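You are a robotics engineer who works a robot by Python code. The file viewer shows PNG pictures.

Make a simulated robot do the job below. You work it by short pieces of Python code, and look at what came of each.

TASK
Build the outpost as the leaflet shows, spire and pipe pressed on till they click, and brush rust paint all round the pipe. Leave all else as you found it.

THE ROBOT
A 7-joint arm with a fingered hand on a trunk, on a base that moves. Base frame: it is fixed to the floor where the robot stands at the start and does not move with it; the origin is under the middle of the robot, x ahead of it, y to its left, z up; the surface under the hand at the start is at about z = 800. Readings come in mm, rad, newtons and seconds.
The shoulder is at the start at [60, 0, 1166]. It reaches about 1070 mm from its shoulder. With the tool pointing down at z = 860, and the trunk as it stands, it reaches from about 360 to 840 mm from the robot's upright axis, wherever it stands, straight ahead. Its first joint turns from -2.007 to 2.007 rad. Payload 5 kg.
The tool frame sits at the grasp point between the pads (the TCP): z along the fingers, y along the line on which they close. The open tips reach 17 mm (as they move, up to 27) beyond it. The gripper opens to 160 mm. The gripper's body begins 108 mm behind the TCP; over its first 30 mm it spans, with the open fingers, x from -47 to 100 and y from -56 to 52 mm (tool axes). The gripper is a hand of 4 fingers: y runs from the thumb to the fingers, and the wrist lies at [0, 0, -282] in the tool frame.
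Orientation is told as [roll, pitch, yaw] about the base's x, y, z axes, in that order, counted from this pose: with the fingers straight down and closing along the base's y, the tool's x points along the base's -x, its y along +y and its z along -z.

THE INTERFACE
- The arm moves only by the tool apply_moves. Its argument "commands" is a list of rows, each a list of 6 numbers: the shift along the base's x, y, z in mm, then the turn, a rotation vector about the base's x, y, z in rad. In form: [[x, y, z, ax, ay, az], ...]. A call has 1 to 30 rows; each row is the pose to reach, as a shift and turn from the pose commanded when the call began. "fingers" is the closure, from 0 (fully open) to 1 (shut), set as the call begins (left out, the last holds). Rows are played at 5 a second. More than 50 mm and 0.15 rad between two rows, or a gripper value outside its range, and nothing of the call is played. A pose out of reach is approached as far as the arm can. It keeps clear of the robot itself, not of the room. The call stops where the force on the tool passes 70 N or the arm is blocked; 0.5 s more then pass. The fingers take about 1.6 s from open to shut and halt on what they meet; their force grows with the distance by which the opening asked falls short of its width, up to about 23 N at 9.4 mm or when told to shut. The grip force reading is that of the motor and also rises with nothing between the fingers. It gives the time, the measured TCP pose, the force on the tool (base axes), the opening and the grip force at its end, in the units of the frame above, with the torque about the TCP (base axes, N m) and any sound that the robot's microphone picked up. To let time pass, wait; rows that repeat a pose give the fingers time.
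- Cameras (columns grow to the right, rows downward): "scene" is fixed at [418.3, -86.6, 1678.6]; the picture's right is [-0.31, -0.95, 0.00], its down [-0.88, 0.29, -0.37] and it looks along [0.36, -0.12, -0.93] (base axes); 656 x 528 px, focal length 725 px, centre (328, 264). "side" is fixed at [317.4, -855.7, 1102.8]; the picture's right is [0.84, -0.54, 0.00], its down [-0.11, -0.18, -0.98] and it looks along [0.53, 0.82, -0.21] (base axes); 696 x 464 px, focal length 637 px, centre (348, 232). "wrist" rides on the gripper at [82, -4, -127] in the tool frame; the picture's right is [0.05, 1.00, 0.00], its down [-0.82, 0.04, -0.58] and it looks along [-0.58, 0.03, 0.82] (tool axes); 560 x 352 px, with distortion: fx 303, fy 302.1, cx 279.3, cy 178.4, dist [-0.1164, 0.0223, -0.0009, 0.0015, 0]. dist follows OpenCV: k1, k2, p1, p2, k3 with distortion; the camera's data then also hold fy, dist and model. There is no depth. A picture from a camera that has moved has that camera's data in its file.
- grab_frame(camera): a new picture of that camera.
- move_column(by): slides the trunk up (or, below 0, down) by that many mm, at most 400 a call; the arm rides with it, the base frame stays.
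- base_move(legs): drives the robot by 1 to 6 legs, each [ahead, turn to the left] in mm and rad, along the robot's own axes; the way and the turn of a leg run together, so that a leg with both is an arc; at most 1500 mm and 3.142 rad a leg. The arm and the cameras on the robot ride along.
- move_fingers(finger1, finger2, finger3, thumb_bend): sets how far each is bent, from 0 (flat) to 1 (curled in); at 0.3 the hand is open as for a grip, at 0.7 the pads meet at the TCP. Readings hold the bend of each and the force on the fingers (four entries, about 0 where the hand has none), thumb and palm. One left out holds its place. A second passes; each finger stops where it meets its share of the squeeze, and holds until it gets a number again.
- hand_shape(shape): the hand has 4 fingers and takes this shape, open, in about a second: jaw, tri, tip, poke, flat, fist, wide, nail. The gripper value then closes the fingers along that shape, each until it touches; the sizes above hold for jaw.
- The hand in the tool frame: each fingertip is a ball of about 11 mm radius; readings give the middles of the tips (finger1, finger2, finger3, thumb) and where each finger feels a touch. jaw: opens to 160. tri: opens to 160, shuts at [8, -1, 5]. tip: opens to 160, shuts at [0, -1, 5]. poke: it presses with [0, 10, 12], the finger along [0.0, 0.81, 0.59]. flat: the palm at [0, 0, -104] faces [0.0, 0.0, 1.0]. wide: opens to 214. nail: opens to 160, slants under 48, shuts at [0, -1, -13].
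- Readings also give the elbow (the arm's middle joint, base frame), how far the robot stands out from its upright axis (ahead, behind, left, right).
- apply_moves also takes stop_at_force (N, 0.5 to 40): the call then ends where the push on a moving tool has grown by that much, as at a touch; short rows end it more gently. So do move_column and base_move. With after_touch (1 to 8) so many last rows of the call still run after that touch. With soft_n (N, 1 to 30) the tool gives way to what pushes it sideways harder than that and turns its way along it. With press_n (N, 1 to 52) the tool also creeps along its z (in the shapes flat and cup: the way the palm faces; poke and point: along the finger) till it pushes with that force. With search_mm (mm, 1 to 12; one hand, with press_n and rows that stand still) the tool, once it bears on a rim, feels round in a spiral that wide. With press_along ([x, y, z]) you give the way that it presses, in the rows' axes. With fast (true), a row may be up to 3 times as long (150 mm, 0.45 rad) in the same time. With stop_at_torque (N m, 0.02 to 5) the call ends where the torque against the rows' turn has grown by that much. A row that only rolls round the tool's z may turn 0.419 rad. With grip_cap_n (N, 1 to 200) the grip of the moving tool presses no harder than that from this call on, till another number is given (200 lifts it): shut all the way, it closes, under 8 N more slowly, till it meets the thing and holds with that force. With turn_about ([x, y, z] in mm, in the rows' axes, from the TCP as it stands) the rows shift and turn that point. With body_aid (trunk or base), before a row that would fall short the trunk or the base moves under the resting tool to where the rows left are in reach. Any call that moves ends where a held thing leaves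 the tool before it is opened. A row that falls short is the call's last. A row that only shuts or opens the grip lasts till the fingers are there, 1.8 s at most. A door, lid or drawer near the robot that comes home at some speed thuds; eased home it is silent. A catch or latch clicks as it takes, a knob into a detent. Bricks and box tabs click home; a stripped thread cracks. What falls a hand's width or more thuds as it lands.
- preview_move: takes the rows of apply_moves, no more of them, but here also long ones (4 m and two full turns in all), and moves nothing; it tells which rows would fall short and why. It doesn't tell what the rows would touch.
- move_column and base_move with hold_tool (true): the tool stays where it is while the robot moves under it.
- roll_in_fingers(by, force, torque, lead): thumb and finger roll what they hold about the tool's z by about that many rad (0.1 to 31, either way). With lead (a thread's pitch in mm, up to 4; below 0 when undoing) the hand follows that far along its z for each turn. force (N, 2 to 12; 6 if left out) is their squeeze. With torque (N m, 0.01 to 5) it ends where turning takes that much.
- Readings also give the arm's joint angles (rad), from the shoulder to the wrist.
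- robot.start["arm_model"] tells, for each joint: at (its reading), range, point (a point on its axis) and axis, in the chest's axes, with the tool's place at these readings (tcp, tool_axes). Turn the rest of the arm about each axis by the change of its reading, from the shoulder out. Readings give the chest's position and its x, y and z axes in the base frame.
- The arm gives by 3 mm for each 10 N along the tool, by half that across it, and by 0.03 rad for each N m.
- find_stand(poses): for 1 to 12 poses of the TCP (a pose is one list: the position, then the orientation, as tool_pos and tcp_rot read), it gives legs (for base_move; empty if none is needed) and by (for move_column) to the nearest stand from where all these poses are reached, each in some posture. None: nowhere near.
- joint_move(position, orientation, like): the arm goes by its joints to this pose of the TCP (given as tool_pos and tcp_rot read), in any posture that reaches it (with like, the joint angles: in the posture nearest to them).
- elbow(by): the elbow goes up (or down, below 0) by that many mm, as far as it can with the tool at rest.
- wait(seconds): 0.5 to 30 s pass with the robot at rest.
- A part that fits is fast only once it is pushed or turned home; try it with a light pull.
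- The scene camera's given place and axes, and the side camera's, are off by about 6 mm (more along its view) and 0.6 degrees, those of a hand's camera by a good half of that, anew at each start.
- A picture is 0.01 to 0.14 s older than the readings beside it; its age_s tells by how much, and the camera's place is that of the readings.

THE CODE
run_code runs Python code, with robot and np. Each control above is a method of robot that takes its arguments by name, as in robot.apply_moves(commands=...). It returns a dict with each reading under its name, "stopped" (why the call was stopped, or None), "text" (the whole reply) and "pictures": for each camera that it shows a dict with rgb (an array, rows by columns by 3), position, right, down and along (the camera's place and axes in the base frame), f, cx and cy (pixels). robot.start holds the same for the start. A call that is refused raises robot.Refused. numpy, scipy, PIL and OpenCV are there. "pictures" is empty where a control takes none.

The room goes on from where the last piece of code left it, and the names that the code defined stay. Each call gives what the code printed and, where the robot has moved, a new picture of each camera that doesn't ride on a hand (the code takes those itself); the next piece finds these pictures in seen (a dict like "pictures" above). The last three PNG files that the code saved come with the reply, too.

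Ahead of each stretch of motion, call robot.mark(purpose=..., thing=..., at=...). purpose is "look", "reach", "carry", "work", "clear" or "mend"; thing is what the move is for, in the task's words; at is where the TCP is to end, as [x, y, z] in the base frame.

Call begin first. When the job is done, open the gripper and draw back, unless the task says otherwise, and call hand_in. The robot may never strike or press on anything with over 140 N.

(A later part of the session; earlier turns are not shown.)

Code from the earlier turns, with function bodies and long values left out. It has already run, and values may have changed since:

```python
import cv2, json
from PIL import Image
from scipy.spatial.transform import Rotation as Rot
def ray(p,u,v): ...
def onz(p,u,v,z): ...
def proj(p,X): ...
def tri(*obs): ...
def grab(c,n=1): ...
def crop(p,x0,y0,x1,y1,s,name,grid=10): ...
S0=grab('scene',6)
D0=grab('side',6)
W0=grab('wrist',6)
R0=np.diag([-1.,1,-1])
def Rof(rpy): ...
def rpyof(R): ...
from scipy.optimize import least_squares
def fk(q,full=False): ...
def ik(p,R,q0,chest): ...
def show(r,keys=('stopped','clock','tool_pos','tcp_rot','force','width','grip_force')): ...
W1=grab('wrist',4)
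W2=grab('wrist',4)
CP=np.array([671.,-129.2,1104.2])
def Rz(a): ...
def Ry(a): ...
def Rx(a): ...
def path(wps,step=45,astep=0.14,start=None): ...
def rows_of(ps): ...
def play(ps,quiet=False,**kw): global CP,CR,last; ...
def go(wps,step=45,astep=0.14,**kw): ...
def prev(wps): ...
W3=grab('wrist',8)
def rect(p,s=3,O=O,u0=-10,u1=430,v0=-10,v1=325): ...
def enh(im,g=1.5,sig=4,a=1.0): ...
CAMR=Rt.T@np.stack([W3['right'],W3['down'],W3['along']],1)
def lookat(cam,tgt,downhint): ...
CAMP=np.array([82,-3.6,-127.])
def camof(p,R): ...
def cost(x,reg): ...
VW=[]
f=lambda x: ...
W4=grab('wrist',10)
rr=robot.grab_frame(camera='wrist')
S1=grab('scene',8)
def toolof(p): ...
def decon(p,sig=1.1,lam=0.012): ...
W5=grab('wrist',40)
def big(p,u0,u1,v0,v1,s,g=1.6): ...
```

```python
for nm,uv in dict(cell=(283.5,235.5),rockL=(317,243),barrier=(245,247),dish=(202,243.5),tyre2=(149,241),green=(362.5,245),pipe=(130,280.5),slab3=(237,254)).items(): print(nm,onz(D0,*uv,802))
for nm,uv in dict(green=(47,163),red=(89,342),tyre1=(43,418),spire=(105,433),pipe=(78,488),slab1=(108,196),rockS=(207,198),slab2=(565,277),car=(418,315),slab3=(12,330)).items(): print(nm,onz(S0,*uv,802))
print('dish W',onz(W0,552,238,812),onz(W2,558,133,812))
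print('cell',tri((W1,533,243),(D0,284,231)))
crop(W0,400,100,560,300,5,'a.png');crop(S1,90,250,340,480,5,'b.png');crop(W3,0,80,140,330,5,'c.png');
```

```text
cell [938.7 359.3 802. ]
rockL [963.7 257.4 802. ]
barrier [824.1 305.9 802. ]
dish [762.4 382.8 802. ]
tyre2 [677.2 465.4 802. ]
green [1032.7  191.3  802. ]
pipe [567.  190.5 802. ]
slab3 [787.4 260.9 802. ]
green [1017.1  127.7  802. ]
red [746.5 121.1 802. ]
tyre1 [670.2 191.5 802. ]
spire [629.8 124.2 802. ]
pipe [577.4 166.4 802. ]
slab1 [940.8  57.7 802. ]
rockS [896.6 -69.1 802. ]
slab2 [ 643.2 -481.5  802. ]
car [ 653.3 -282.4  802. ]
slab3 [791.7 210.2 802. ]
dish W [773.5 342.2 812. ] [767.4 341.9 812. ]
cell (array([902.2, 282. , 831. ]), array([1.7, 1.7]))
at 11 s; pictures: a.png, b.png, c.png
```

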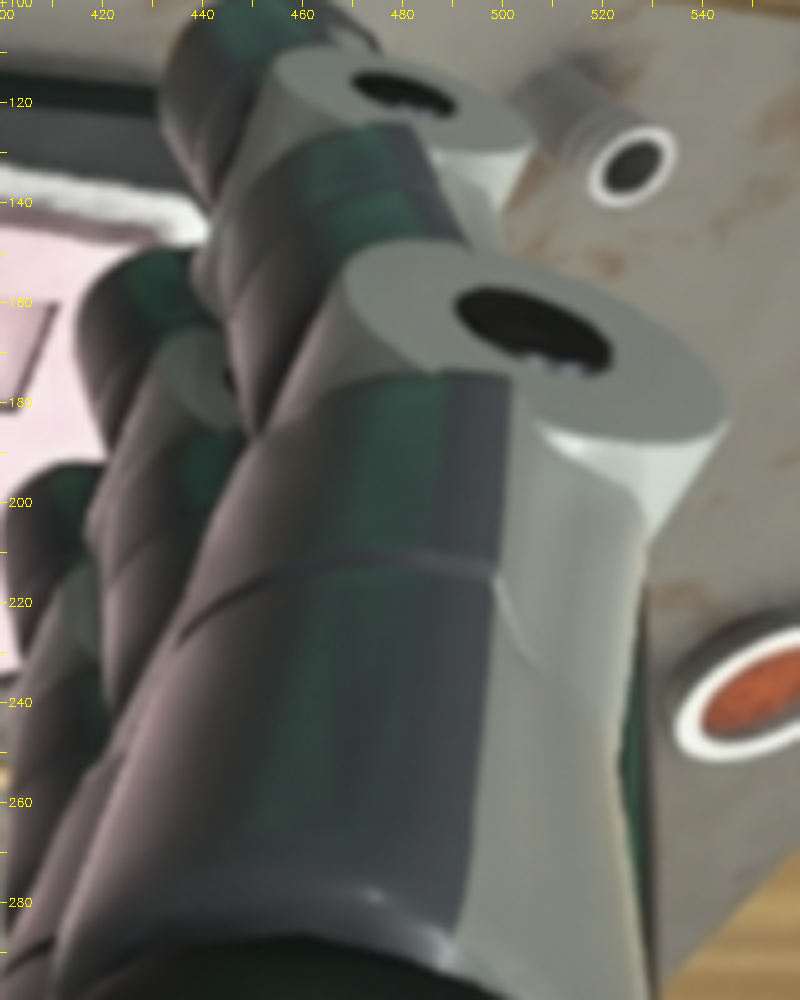

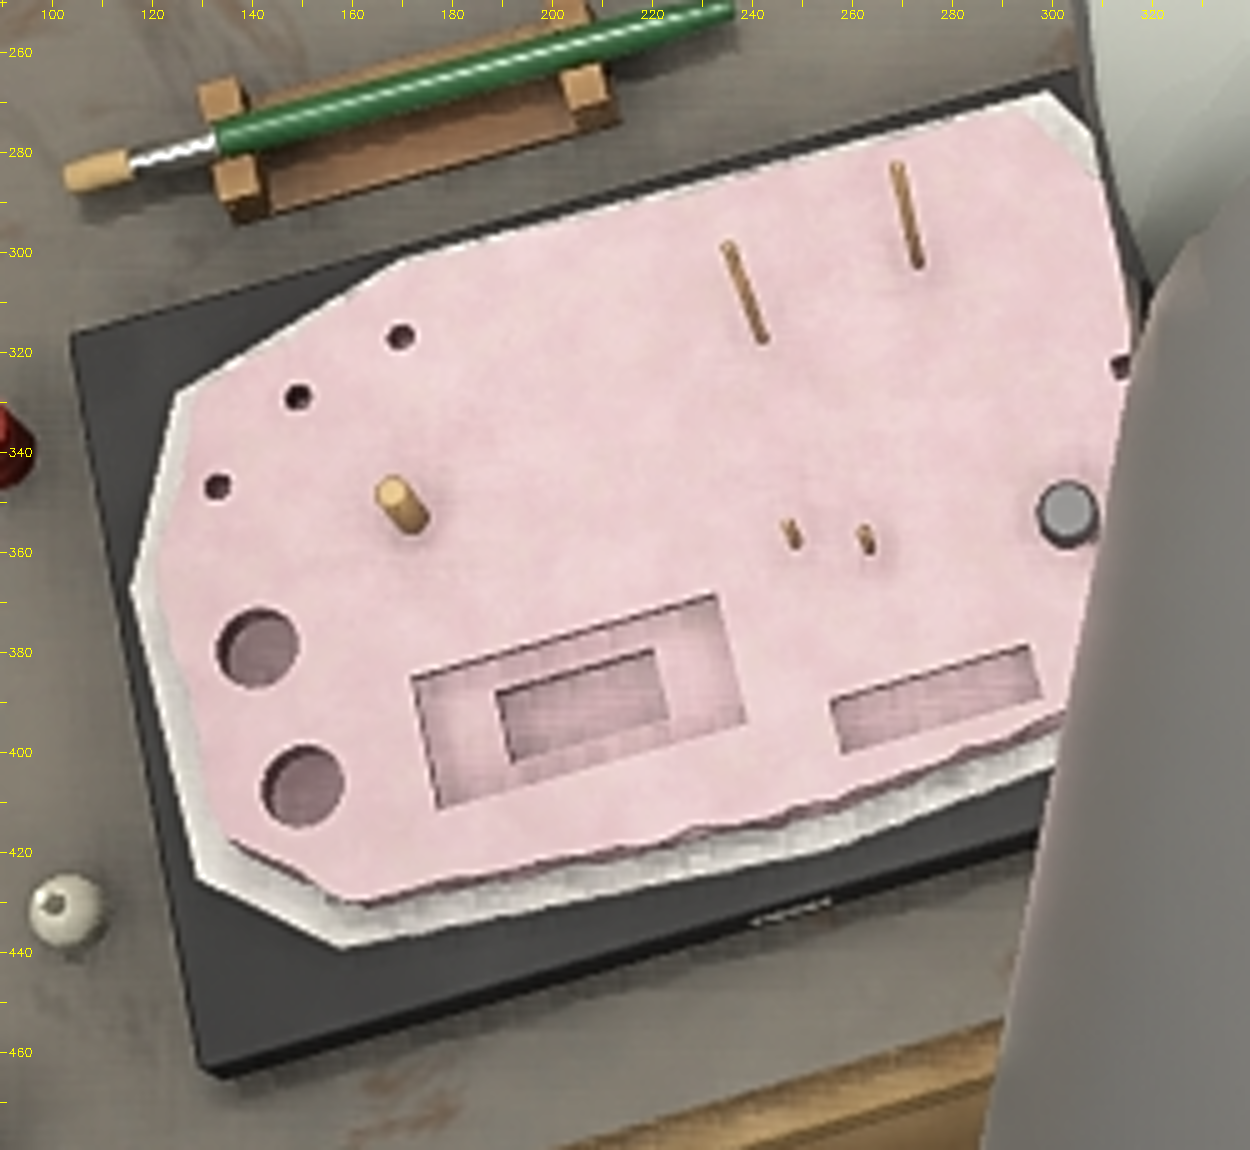

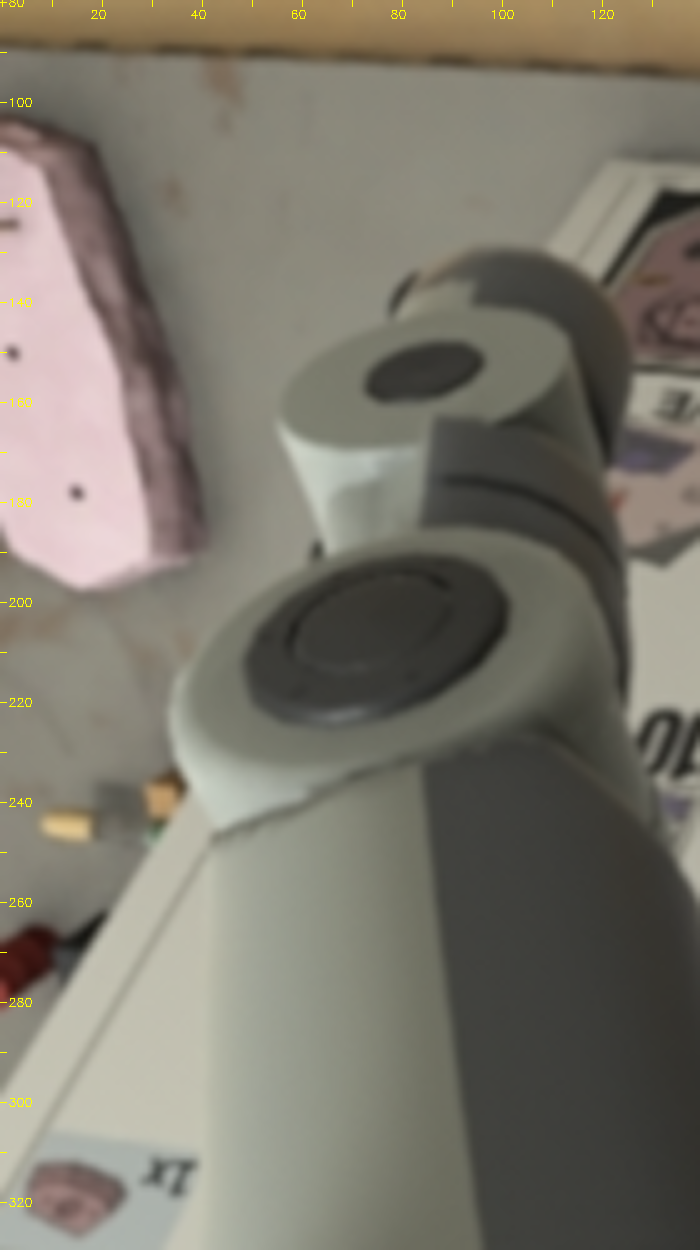

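```python
S2=grab('scene',8)
robot.mark(purpose='reach',thing='blue cell',at=[880,40,1000])
R180=Rz(-180)@R0
wps=[([930,-50,1060],R180),([890,20,1030],R180),([860,40,985],R180)]
prev(wps)
r=go(wps)
W6=grab('wrist',10);print(toolof(W6)[0],CP)
crop(W6,0,0,560,352,2.5,'a.png',20);
```

```text
every row is in reach
fingertips at the last pose, as now bent (base frame): [[890.0, -50.0, 980.0], [860.0, -50.0, 980.0], [830.0, -50.0, 980.0], [860.0, 132.0, 981.0]]
{'stopped': None, 'clock': 13.1, 'tool_pos': [861.0, 41.2, 985.1], 'tcp_rot': [0.0, 0.006, 3.139], 'force': [0.2, -0.1, 0.2], 'width': 160.0, 'grip_force': 0.0}
   meas-cmd [1.  1.2 0.1] [-0.0, -0.006, -0.003] q [-0.461, 1.004, -0.665, 1.347, 0.337, 1.185, 0.92]
[859.8  41.3 984.9] [860.  40. 985.]
at 13 s; pictures: scene, side, a.png
```

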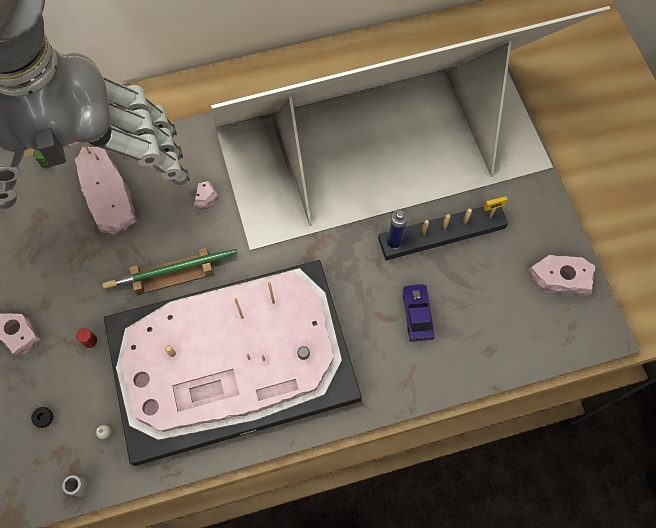

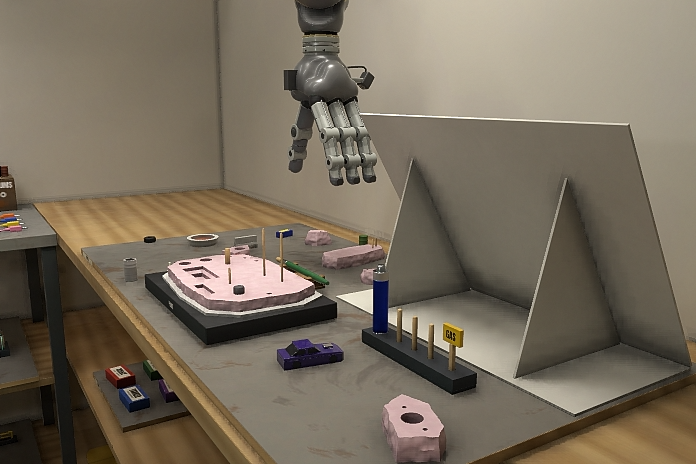

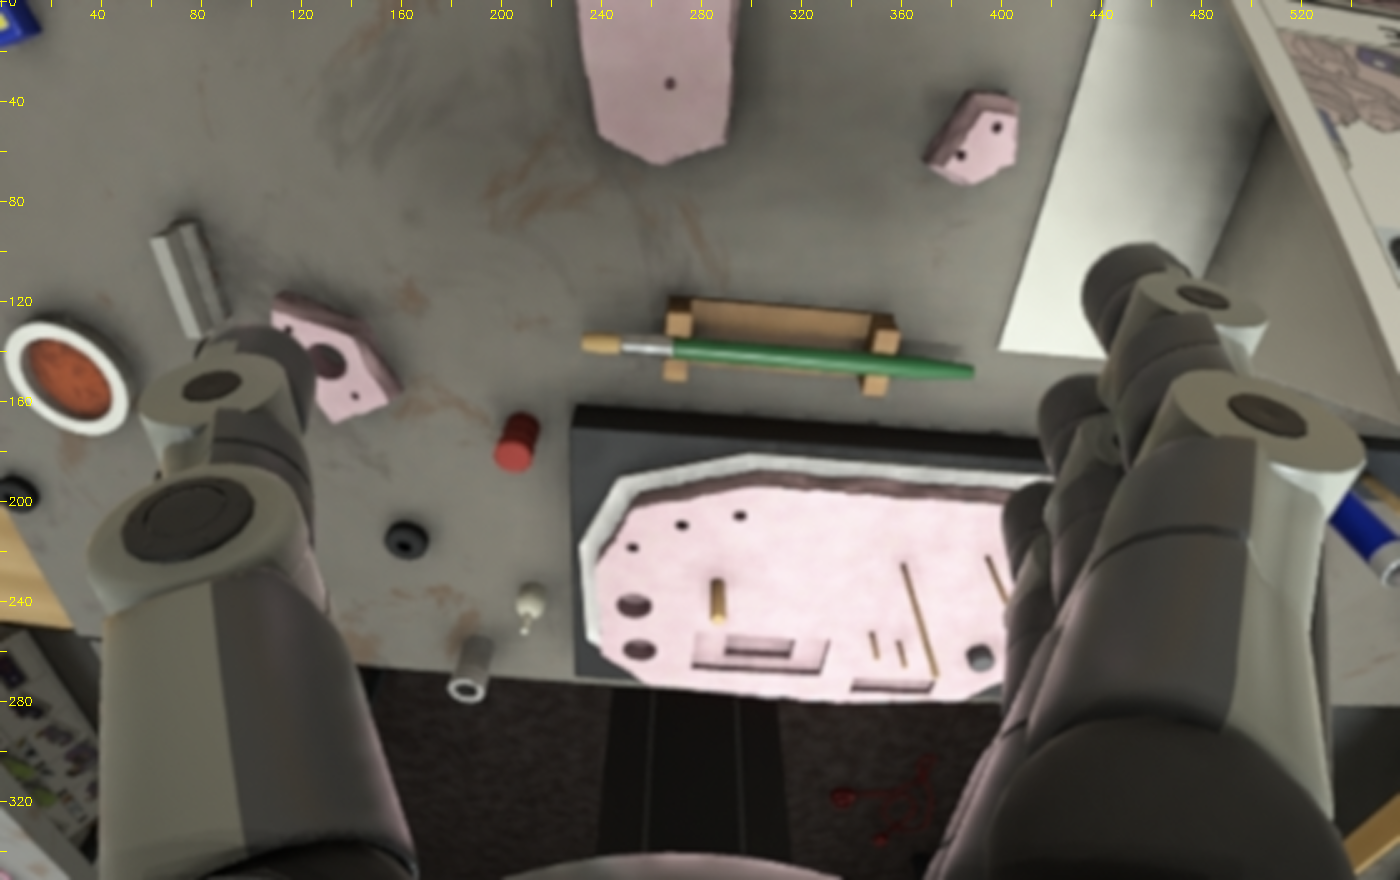

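```python
S3=grab('scene',10);D3=grab('side',10)
print('stand shift',onz(S0,249.5,245,803)-onz(S3,251,249,803))
def blob(p,u,v,r,dark=True,it=3,thr=0.35):
    g=p['rgb'].astype('f8').mean(2)
    for i in range(it):
        R=int(np.ceil(r+2.5));x0,y0=int(round(u))-R,int(round(v))-R
        if x0<0 or y0<0: return u,v
        w=g[y0:y0+2*R+1,x0:x0+2*R+1];Y,X=np.mgrid[y0:y0+w.shape[0],x0:x0+w.shape[1]]
        d=np.hypot(X-u,Y-v);bg=np.median(w[(d>r)&(d<=r+2)])
        a=(bg-w) if dark else (w-bg)
        a=a*(d<=r);a=np.clip(a-thr*a.max(),0,0.35*a.max())
        u,v=(a*X).sum()/a.sum(),(a*Y).sum()/a.sum()
    return u,v
def sheet(items,name,R=14,s=7,cols=6):
    tiles=[]
    for lab,p,u,v in items:
        M=np.array([[s,0,s*(R-u)],[0,s,s*(R-v)]],float)
        t=cv2.warpAffine(p['rgb'],M,(2*R*s,2*R*s),flags=cv2.INTER_CUBIC)
        cv2.drawMarker(t,(R*s,R*s),(0,255,0),cv2.MARKER_CROSS,9,1);cv2.putText(t,f'{lab} {u:.1f},{v:.1f}',(2,12),0,0.42,(0,255,255),1)
        tiles.append(t)
    while len(tiles)%cols:tiles.append(np.zeros_like(tiles[0]))
    Image.fromarray(np.vstack([np.hstack(tiles[i:i+cols]) for i in range(0,len(tiles),cols)])).save(name)
crop(W1,220,0,520,160,4.5,'a.png');crop(W0,220,90,460,260,5.5,'b.png');crop(W6,220,155,420,290,6.5,'c.png');
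```

```text
stand shift [6.1 0.3 0. ]
at 13 s; pictures: a.png, b.png, c.png
```

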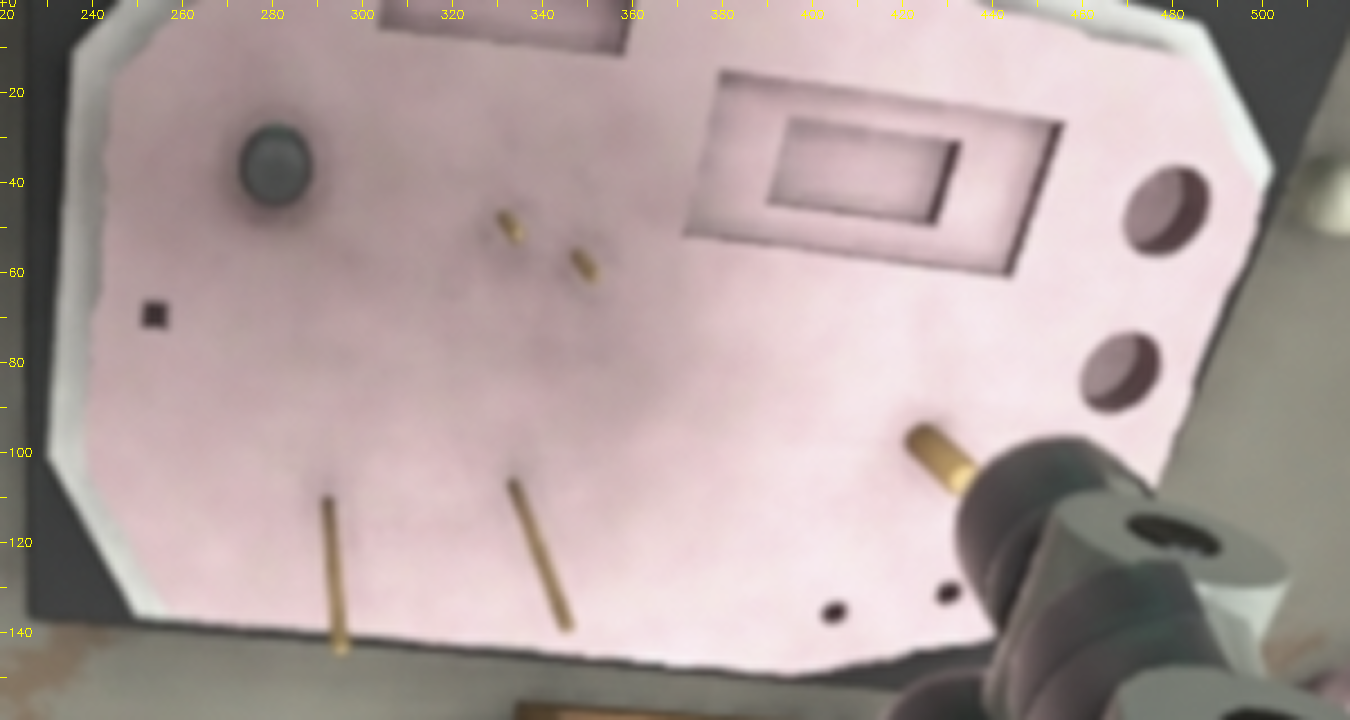

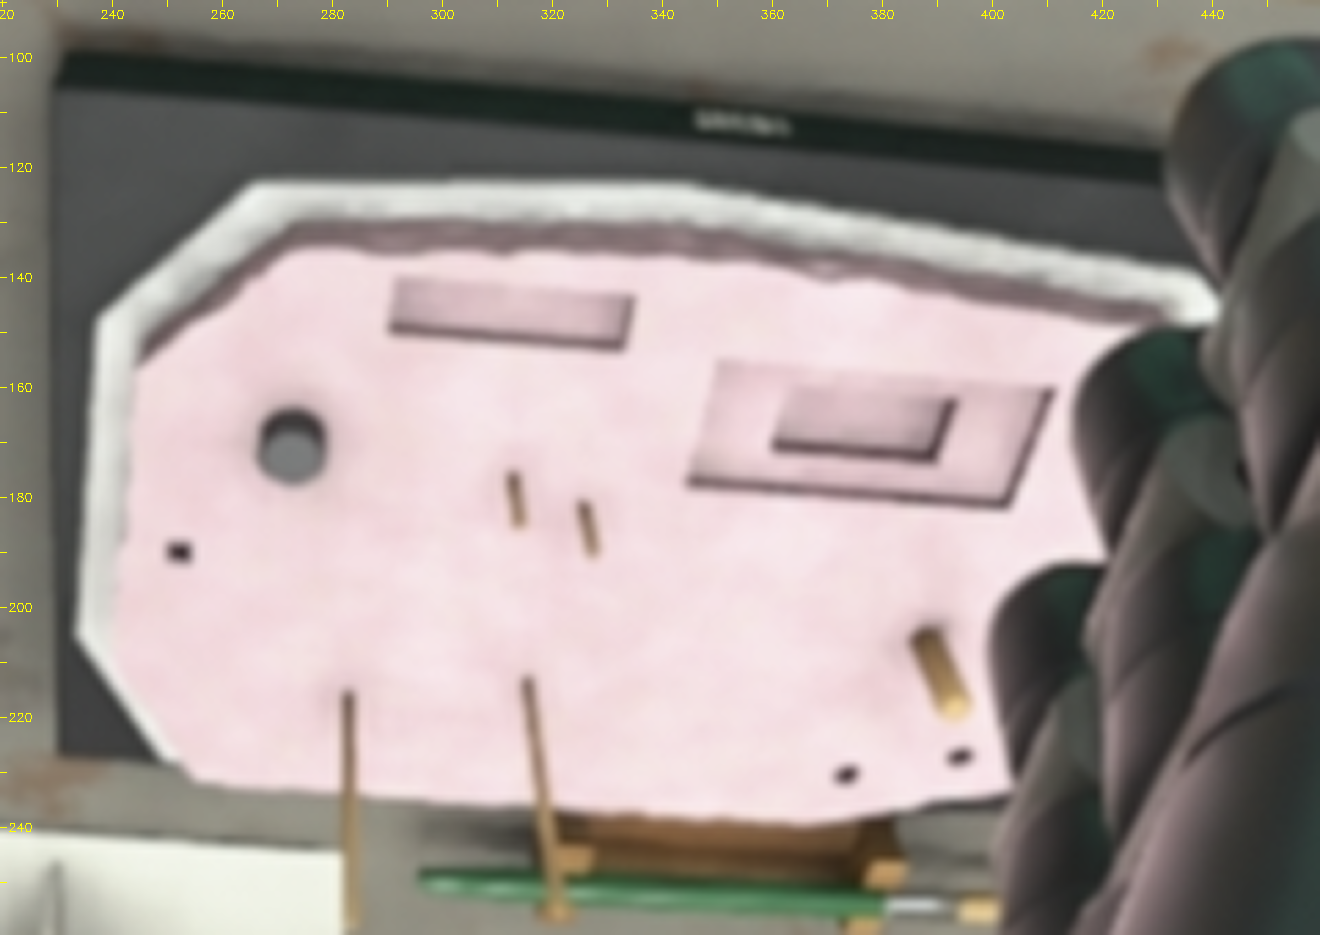

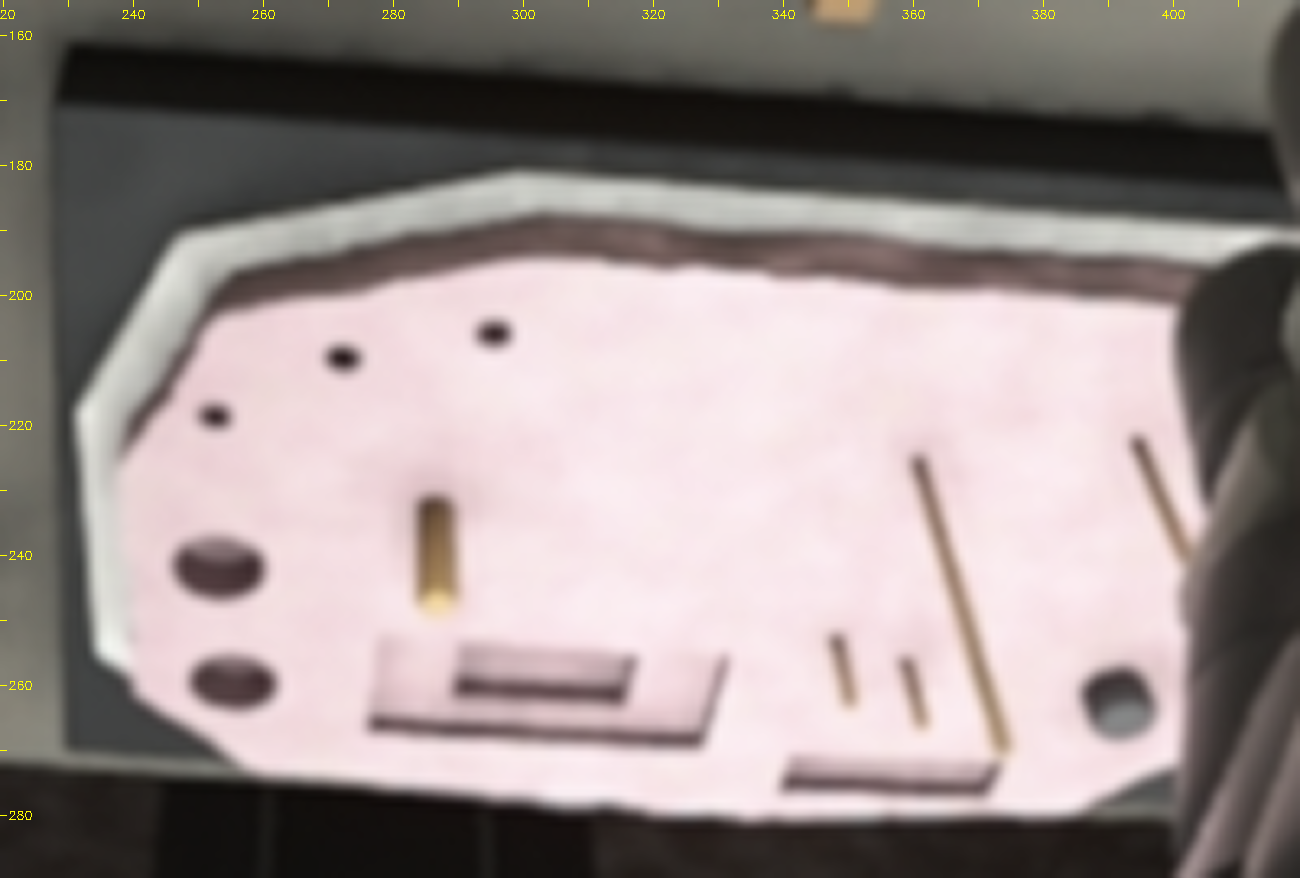

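```python
crop(W2,230,0,470,130,5.5,'a.png');crop(D3,135,220,345,350,6.5,'b.png');crop(S3,220,250,370,440,6,'c.png');
```

```text
at 13 s; pictures: a.png, b.png, c.png
```

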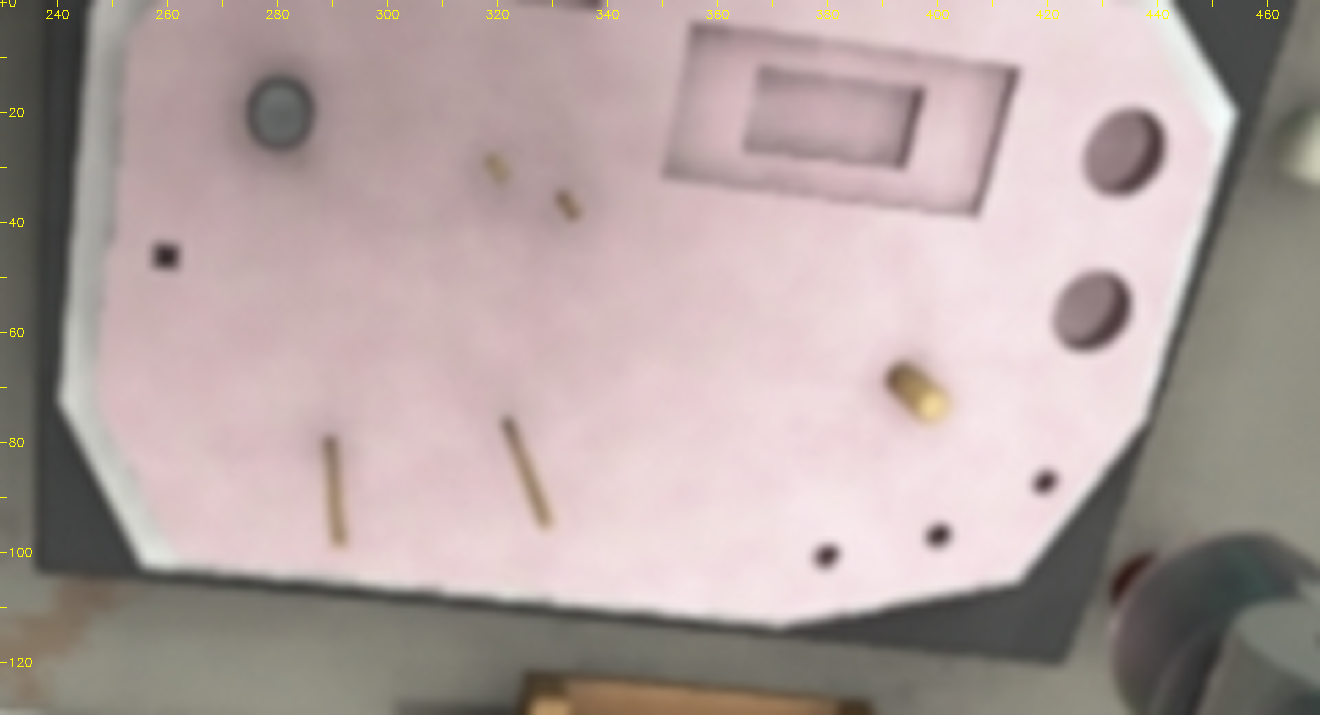

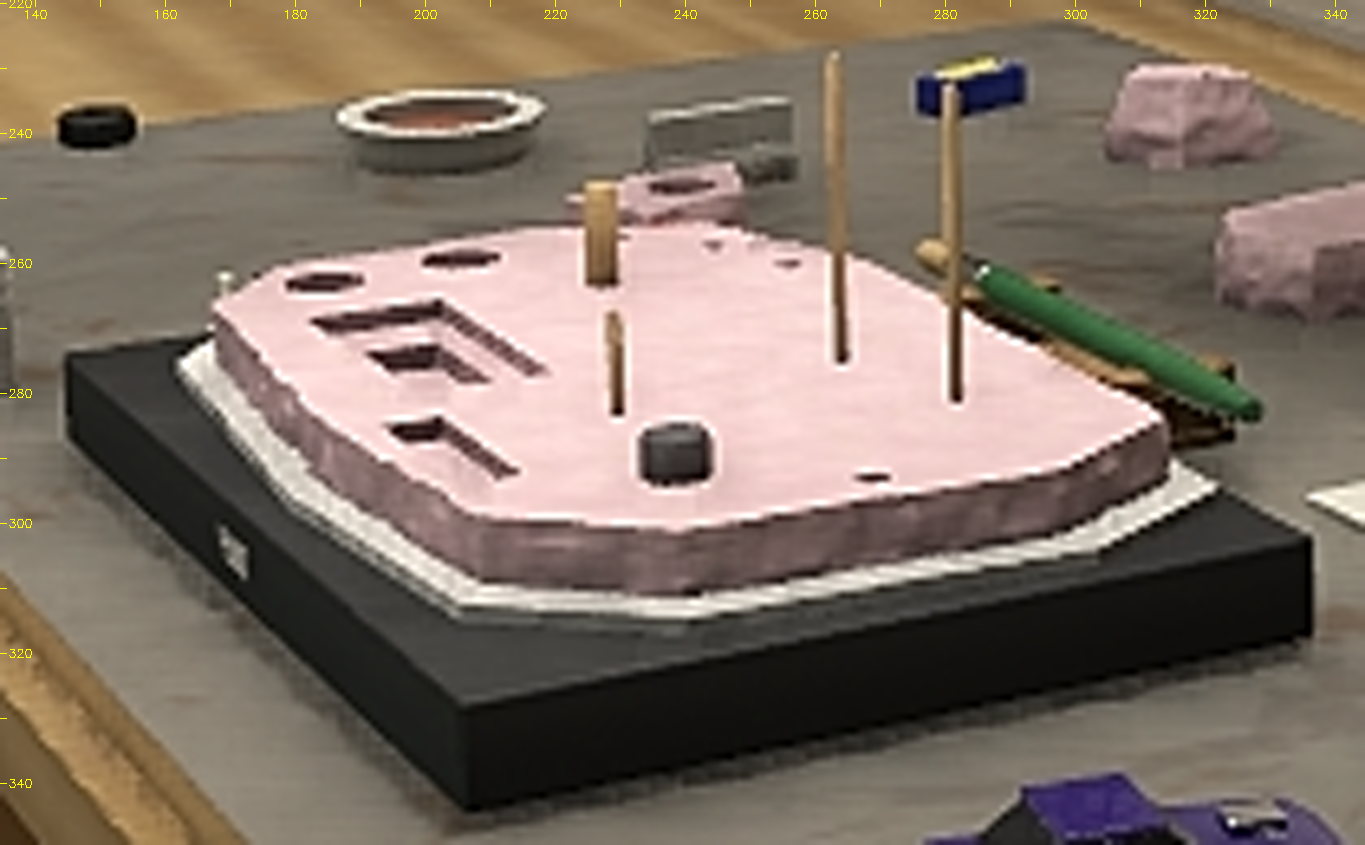

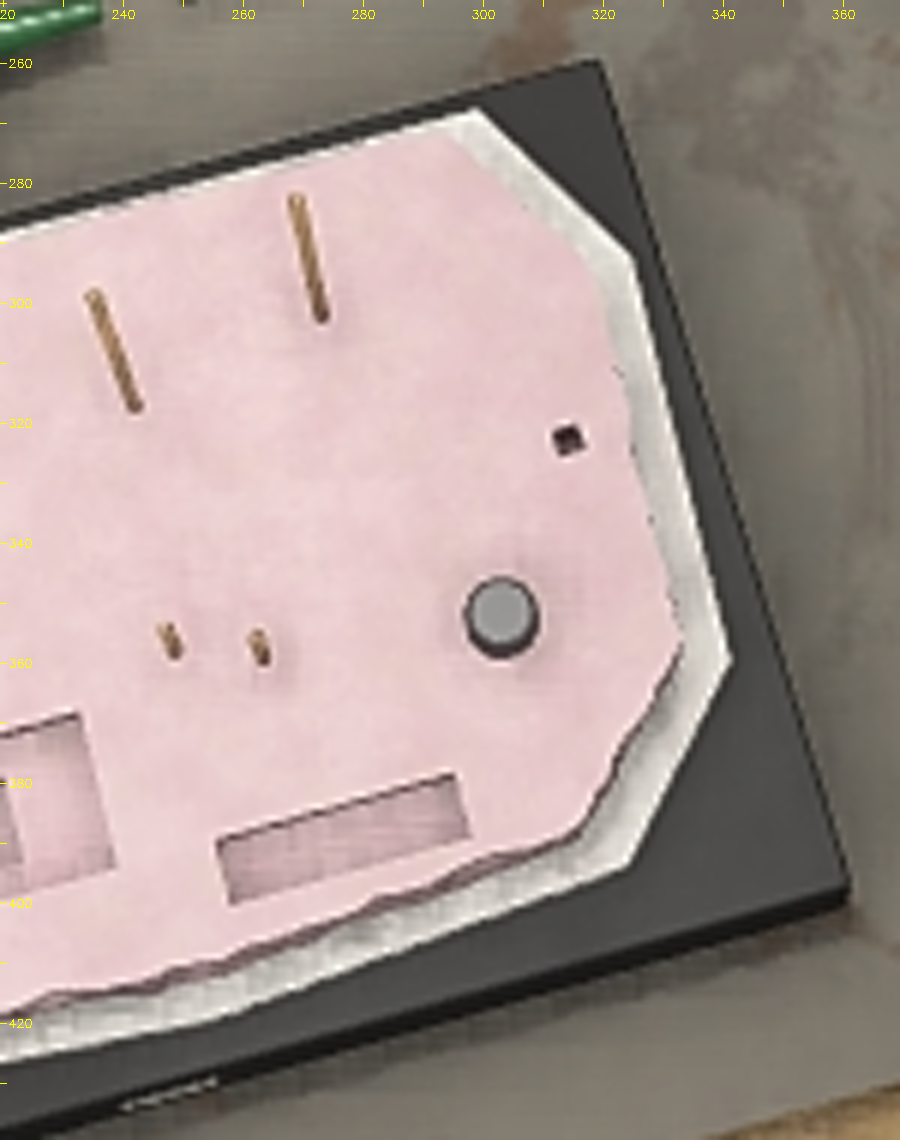

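```python
V=dict(S=S3,D=D3,W0=W0,W1=W1,W2=W2,W3=W3,W5=W5,W6=W6)
OBS={}
BL_R=dict(Q=4.5,H1=4,H2=4,H3=4)
def add(v,x0,y0,s,d,sig=0.6):
    for k,(X,Y) in d.items():
        u,w=x0+X/s-0.5,y0+Y/s-0.5;sg=sig
        if k in BL_R and v!='D': u,w=blob(V[v],u,w,BL_R[k]);sg=0.25
        if k in('B1','B2'):sg=0.4
        OBS[(v,k)]=(u,w,sg)
add('W1',220,0,4.5,dict(Q=(154,315),H3=(834,612),H2=(948,593),B1=(1120,372),B2=(1167,210),SRb=(328,500),SRt=(341,650),SLb=(513,483),SLt=(567,626),stub=(276,168),cFR=(720,70),cFL=(1066,122),cRL=(1013,278),cRR=(682,236),iFR=(788,116),iFL=(962,141),iRL=(937,226),iRR=(767,205),bRR=(377,29),bRL=(626,56),PRb=(503,216),PRt=(517,238),PLb=(577,256),PLt=(594,276),pegb=(922,440),kRR=(26,619)))
add('W0',220,90,5.5,dict(Q=(179,552),H3=(846,774),H2=(960,756),stub=(293,460),SRb=(348,694),SRt=(351,928),SLb=(527,681),PRb=(513,475),PRt=(519,524),PLb=(584,505),PLt=(594,553),pegb=(925,637),pegt=(956,708),cFR=(717,358),cFL=(1057,388),cRL=(1009,509),cRR=(685,488),iFL=(958,398),iRL=(937,464),iRR=(771,450),bFR=(395,277),bFL=(636,296),bRL=(624,352),bRR=(387,333),kFR=(55,87),kRR=(57,754)))
add('W6',220,155,6.5,dict(H1=(214,416),H2=(343,358),H3=(494,333),B1=(219,568),B2=(233,683),pegb=(435,505),pegt=(437,603),SLb=(919,459),SLt=(1005,750),SRb=(1137,440),PLb=(837,637),PLt=(850,705),PRb=(906,660),PRt=(922,725),stub=(1122,718),cRL=(378,636),cFL=(367,730),cFR=(703,748),cRR=(729,654),iFL=(453,696),iFR=(626,705),iRR=(638,656),bFL=(781,792),bFR=(987,796),kRL=(54,102),kFL=(66,750)))
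add('W2',230,0,5.5,dict(Q=(166,256),H3=(826,556),H2=(938,536),H1=(1045,482),B1=(1092,311),B2=(1125,152),stub=(281,113),SRb=(330,440),SRt=(339,542),SLb=(508,421),SLt=(546,524),pegt=(933,406),pegb=(902,377),cFR=(692,22),cFL=(1021,67),cRL=(979,217),cRR=(663,179),iFR=(758,65),iFL=(925,87),iRL=(906,170),iRR=(742,153),kRR=(37,571),kRL=(1064,663)))
add('D',135,220,6.5,dict(Q=(873,477),H3=(789,263),H2=(714,245),B1=(461,259),B2=(324,282),pegb=(602,283),pegt=(600,184),SLb=(842,361),SLt=(833,53),SRb=(957,401),SRt=(950,84),PRb=(617,414),stub=(676,429),cFL=(309,321),cRL=(443,299),cRR=(550,372),bFL=(385,428),bRL=(443,417),bRR=(520,471),kFL=(65,355),kFR=(466,708),kRR=(1312,537)),0.45)
add('S',90,250,5,dict(H1=(217,486),H2=(298,397),H3=(401,336),B1=(258,648),B2=(303,786),pegt=(391,491),pegb=(413,520),SLb=(763,340),SLt=(728,246),SRb=(918,265),SRt=(897,166),PLb=(795,545),PLt=(789,523),PRb=(869,550),PRt=(864,528),stub=(1067,510),cRL=(411,677),cRR=(716,593),cFR=(747,721),cFL=(438,810),iRL=(495,692),iRR=(653,648),iFR=(670,719),iFL=(511,765),bRL=(829,700),bRR=(1029,644),bFR=(1043,698),bFL=(842,755),kRL=(70,334),kFL=(201,1068)),0.4)
add('S',220,250,6,dict(Q=(568,440),kRR=(599,59),kFR=(850,884)),0.4)
items=[]
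def addb(v,k,u,w,r,sg=0.3):
    u,w=blob(V[v],u,w,r);OBS[(v,k)]=(u,w,sg);items.append((v+k,V[v],u,w))
for a in [('S','s1a',97.5,182.5,2.5),('S','s1b',112.7,205.6,2.5),('W6','s1b',267,33,3.5),('W3','s1b',15,178,3),('W1','s1b',389,238,2.5),('W1','s1a',390,255,2.5),('W2','s1b',373,195,2.5),('W2','s1a',374,212,2.5),
 ('S','rSa',203.7,184.8,2.3),('S','rSb',197.5,194.5,2.0),('W6','rSa',397.5,51,3.2),('W6','rSb',383.5,62,3),('W5','rSa',189,89,3),('W5','rSb',182,97.5,2.5),
 ('S','s2a',551.5,272,2.5),('S','s2b',584.3,270,2.5),('S','s2c',568,272,9),('D','s2a',403.5,406.5,3),('D','s2b',424.3,428.7,3),('D','s2c',411.7,417.5,12),('W0','s2a',21.5,155.5,2.5),('W2','s2a',32,23.5,2.5),('W2','s2c',17,19,9),
 ('S','s3a',22,337.5,2.5),('S','s3c',11.5,326.5,9),('W6','s3a',141.5,158,2.8),('D','s3c',239,248,6)]: addb(*a)
sheet(items,'a.png',R=12,s=7,cols=7)
```

```text
at 13 s; pictures: a.png
```

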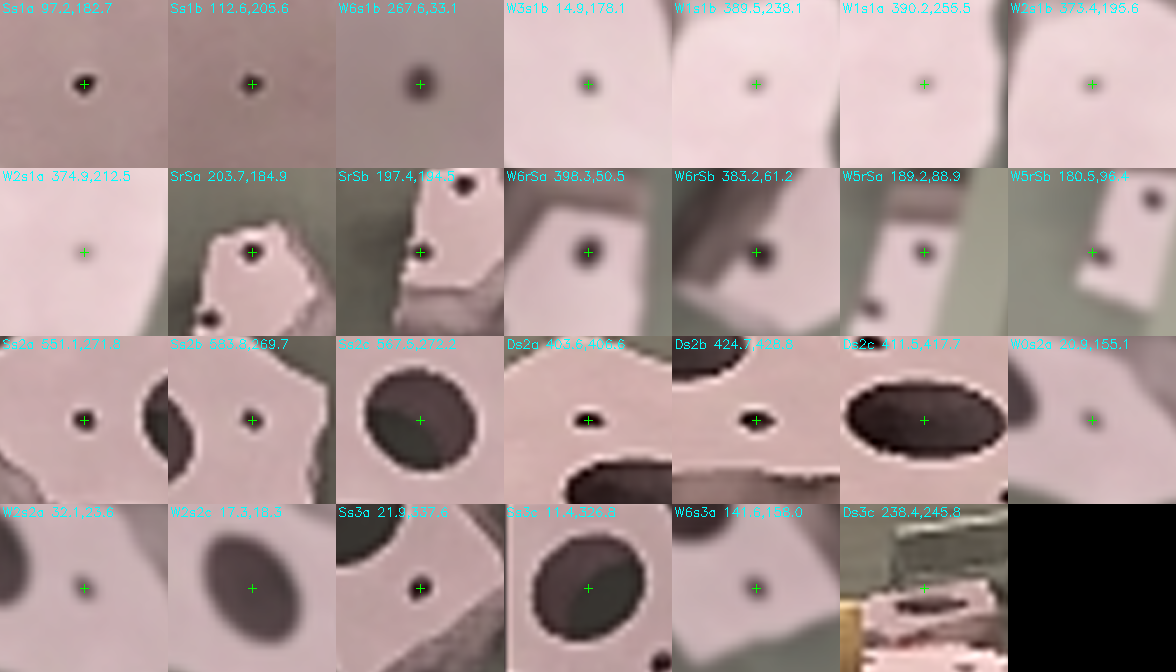

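```python
OBS[('D','s3c')]=(239.3,248.2,0.5);OBS[('W5','rSb')]=(181.9,96.9,0.6);OBS[('S','rSb')]=(197.7,194.6,0.5);OBS[('W6','rSb')]=(384.0,61.6,0.5)
def adj(p,dp,dr):
    """move the camera by dp, dr given in its own axes"""
    M=np.stack([p['right'],p['down'],p['along']],1);M=Rot.from_matrix(M).as_matrix()
    q=dict(p);q['position']=np.array(p['position'])+M@dp;M=M@Rot.from_rotvec(dr).as_matrix();q['right'],q['down'],q['along']=M.T;return q
def pj(p,X):
    X=np.atleast_2d(np.array(X,float))-p['position'];z=X@p['along'];x=X@p['right']/z;y=X@p['down']/z
    if 'dist' in p:
        k1,k2,p1,p2,_=p['dist'];r2=x*x+y*y;f=1+k1*r2+k2*r2*r2
        return np.stack([(x*f+2*p1*x*y+p2*(r2+2*x*x))*p['f']+p['cx'],(y*f+p1*(r2+2*y*y)+2*p2*x*y)*p['fy']+p['cy']],1)
    return np.stack([x*p['f']+p['cx'],y*p['f']+p['cy']],1)
proj=pj
TOP='Q H1 H2 H3 B1 B2 SRb SLb PRb PLb pegb cFR cFL cRL cRR bFR bFL bRL bRR'.split()
SAMEZ=[TOP,['iFR','iFL','iRL','iRR'],['kFL','kFR','kRL','kRR'],['s1a','s1b'],['s2a','s2b','s2c'],['s3a','s3c'],['rSa','rSb'],['SLt','SRt'],['PLt','PRt']]
SAMEXY=[('SRb','SRt'),('SLb','SLt'),('PRb','PRt'),('PLb','PLt'),('pegb','pegt')]
def BA(verbose=True):
    global LM,HE,CAL,VC
    names=sorted({k for v,k in OBS if sum(1 for a,b in OBS if b==k)>=2});wv=[v for v in V if v[0]=='W']
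    ix={k:i for i,k in enumerate(names)}
    X0=np.array([LM[k] if 'LM' in globals() and k in LM else tri(*[(V[v],*OBS[(v,k)][:2]) for v,kk in OBS if kk==k])[0] for k in names])
    by={v:[k for a,k in OBS if a==v and k in ix] for v in V}
    ob={v:np.array([OBS[(v,k)] for k in by[v]]) for v in V}
    nc=18+6*len(wv)
    def cams(x):
        c={'S':adj(V['S'],x[0:3],x[3:6]/1000),'D':adj(V['D'],x[6:9],x[9:12]/1000)}
        for i,v in enumerate(wv):
            e=x[18+6*i:24+6*i];c[v]=adj(adj(V[v],e[:3],e[3:]/1000),x[12:15],x[15:18]/1000)
        return c
    def f(x):
        c=cams(x);X=x[nc:].reshape(-1,3);res=[]
        for v in V:
            if len(by[v]): res.append(((pj(c[v],X[[ix[k] for k in by[v]]])-ob[v][:,:2])/ob[v][:,2:]).ravel())
        res+=[x[0:3]/[5,5,9],x[3:6]/8,x[6:9]/[5,5,9],x[9:12]/8,x[12:15]/3,x[15:18]/5,(x[18:nc].reshape(-1,6)/[.7,.7,.7,1.2,1.2,1.2]).ravel()]
        for g in SAMEZ:
            z=X[[ix[k] for k in g if k in ix],2];res.append((z-z.mean())/0.1)
        for a,b in SAMEXY: res.append((X[ix[a],:2]-X[ix[b],:2])/0.15)
        return np.concatenate(res)
    s=least_squares(f,np.r_[np.zeros(nc),X0.ravel()],loss='soft_l1',f_scale=2,max_nfev=40)
    x=s.x;VC=cams(x);LM=dict(zip(names,x[nc:].reshape(-1,3)));HE=x[12:18].copy();CAL=dict(scene=x[:6].copy(),side=x[6:12].copy(),wrist=HE)
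    if verbose:
        print('scene',x[:6],'side',x[6:12],'HE',HE)
        C=np.linalg.inv(s.jac.T@s.jac);sd=np.sqrt(np.diag(C));print('sd HE',sd[12:18],'sd Q',sd[nc+3*ix['Q']:][:3])
        for i,v in enumerate(wv):print(v,x[18+6*i:24+6*i])
        for v in V:
            if not by[v]: continue
            e=pj(VC[v],[LM[k] for k in by[v]])-ob[v][:,:2];print(v,'rms',round(np.sqrt((e**2).mean()),2),[(k,d.round(1).tolist()) for k,d in zip(by[v],e) if np.linalg.norm(d)>1.1])
BA()
for k in LM:print(k,LM[k],end='; ')
```

```text
scene [ 2.9  2.4 12.  -3.5 -3.  -3.9] side [-1.   2.7  2.   0.4 10.1  4.4] HE [ 4.  -0.2 -3.4 -3.7  2.6 -6.4]
sd HE [0.8 1.5 2.1 1.8 1.8 2.2] sd Q [0.5 0.5 2.6]
W0 [-0.5  0.  -0.2  0.1 -0.4 -0.5]
W1 [ 0.8  0.2 -0.3 -0.2  0.8  0.3]
W2 [-0.1 -0.1  0.2  0.1 -0.9 -0.1]
W3 [ 0.3 -0.1  0.3  0.1  0.6  0.1]
W5 [-0.3  0.2 -0.1 -0.2 -0.4 -0.2]
W6 [ 0.1 -0.3 -0.  -0.1  0.3  0. ]
S rms 0.13 []
D rms 0.22 []
W0 rms 0.19 []
W1 rms 0.18 []
W2 rms 0.18 []
W3 rms 0.06 []
W5 rms 0.11 []
W6 rms 0.2 []
B1 [659.6  57.6 852.9]; B2 [625.6  54.7 852.9]; H1 [699.6  58.6 852.9]; H2 [714.9  36.2 852.9]; H3 [722.1  10.  852.9]; PLb [646.1 -65.3 852.9]; PLt [646.2 -65.3 869.9]; PRb [639.8 -81.1 852.9]; PRt [639.8 -81.1 869.9]; Q [ 663.7 -149.5  852.9]; SLb [695.7 -71.  852.9]; SLt [695.7 -71.  920.1]; SRb [ 702.5 -111.   852.9]; SRt [ 702.5 -110.9  920.1]; bFL [596.1 -62.6 852.9]; bFR [ 594.8 -109.1  852.9]; bRL [608.8 -62.7 852.9]; bRR [ 607.4 -109.5  852.9]; cFL [611.6  27.  852.9]; cFR [609.6 -44.  852.9]; cRL [642.5  26.1 852.9]; cRR [640.5 -44.8 852.9]; iFL [617.9   9.5 847.8]; iFR [616.9 -27.2 847.8]; iRL [634.8   9.3 847.8]; iRR [633.9 -27.4 847.9]; kFL [576.   93.4 833.8]; kFR [ 568.2 -176.1  833.8]; kRL [753.8  88.1 833.8]; kRR [ 745.7 -181.4  833.8]; pegb [678.5  17.4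 852.9]; pegt [678.5  17.3 876.4]; rSa [892.1 -70.1 830.9]; rSb [881.  -59.2 830.9]; s1a [937.1  61.2 831. ]; s1b [898.5  48.8 831. ]; s2a [ 644.5 -449.6  830.3]; s2b [ 634.9 -489.3  830.3]; s2c [ 637.9 -468.7  830.3]; s3a [760.2 188.  826.7]; s3c [777.6 197.9 826.7]; stub [ 632.3 -126.6  861.8];
at 13 s; pictures: none, as the robot has not moved
```

```python
def cal(p,c): x=CAL[c];return adj(p,x[:3],x[3:]/1000)
def G(c,n=6): return cal(grab(c,n),c)
def zat(p,u,v,xy):
    o,d=ray(p,u,v);t=((np.array(xy[:2])-o[:2])@d[:2])/(d[:2]@d[:2]);return (o+t*d)[2]
Dc,Sc=VC['D'],VC['S']
print('mat z',zat(Dc,206.8,344.4,LM['kFR']),zat(Dc,336.3,317.3,LM['kRR']),zat(Dc,144.8,286.3,LM['kFL']))
ZM=814.
for nm,uv in dict(cellA=(275.5,237),cellB=(291.8,235),rockL=(317,243),barrier=(245,247),dish=(202,243.5),tyre2=(149,241),green=(362.5,245),pipe=(130,280.5)).items(): print(nm,onz(Dc,*uv,ZM))
print('cell W6',onz(VC['W6'],16,13,ZM),onz(VC['W6'],3,9,ZM+11))
crop(D3,260,215,390,275,10,'a.png',5);
```

```text
mat z 813.6431165671174 813.1058379687175 815.0792336810264
cellA [900.9 294.2 814. ]
cellB [937.9 292.2 814. ]
rockL [943.6 199.6 814. ]
barrier [811.7 248.3 814. ]
dish [754. 323. 814.]
tyre2 [673.9 403.8 814. ]
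green [1008.1  135.2  814. ]
pipe [565.7 141.8 814. ]
cell W6 [911.5 293.1 814. ] [916.3 295.9 825. ]
at 13 s; pictures: a.png
```

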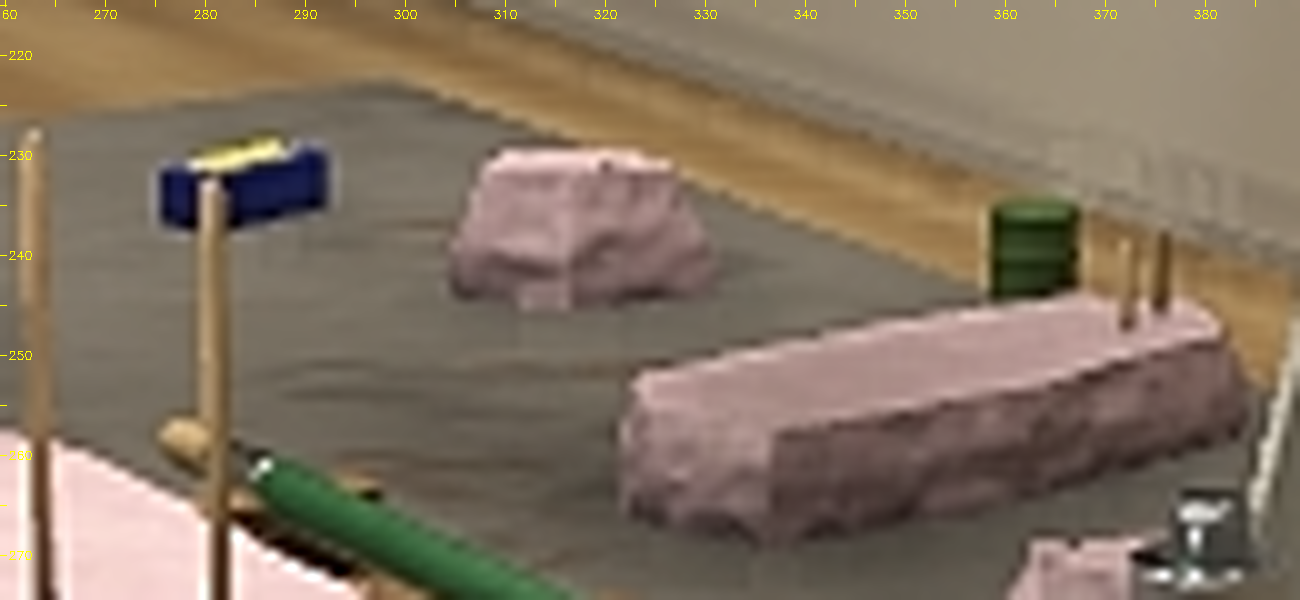

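```python
robot.mark(purpose='reach',thing='blue cell',at=[925,300,880])
r=robot.hand_shape(shape='nail');print(r['fingertips'],r['width'],r['bend'])
Rc=Ry(-15)@R180
wps=[([895,180,960],Ry(-10)@R180),([915,298,885],Rc)]
prev(wps)
r=go(wps,fingers=0.77)
print(r['fingertips'],r['width'],r['bend'])
W7=grab('wrist',8);print(toolof(W7)[0],CP)
crop(W7,0,0,560,352,2.5,'a.png',20);
D=G('side');crop(D,220,110,380,260,7,'b.png',10);
```

```text
[[30.5, 120.9, -12.6], [0.2, 89.7, 6.4], [-30.0, 120.2, -11.8], [0.0, -92.9, 4.3]] 160.0 [0.04, 0.3, 0.06, 0.26]
every row is in reach
fingertips at the last pose, as now bent (base frame): [[941.0, 177.0, 905.0], [916.0, 208.0, 880.0], [883.0, 178.0, 888.0], [916.0, 391.0, 882.0]]
{'stopped': None, 'clock': 16.2, 'tool_pos': [916.9, 299.0, 887.8], 'tcp_rot': [0.0, 0.265, -3.139], 'force': [0.6, -1.1, 0.0], 'width': 46.5, 'grip_force': 0.0}
   meas-cmd [1.9 1.  2.8] [0.0, -0.003, 0.003] q [-0.759, 1.302, -0.672, 1.045, 0.515, 0.888, 1.433]
[[30.1, 124.3, -14.2], [0.3, 29.8, -11.1], [-30.0, 125.0, -14.9], [-0.8, -34.6, -13.0]] 46.5 [0.02, 0.65, 0.02, 0.95]
[915.3 300.  886.4] [915. 298. 885.]
at 16 s; pictures: scene, side, a.png, b.png
```

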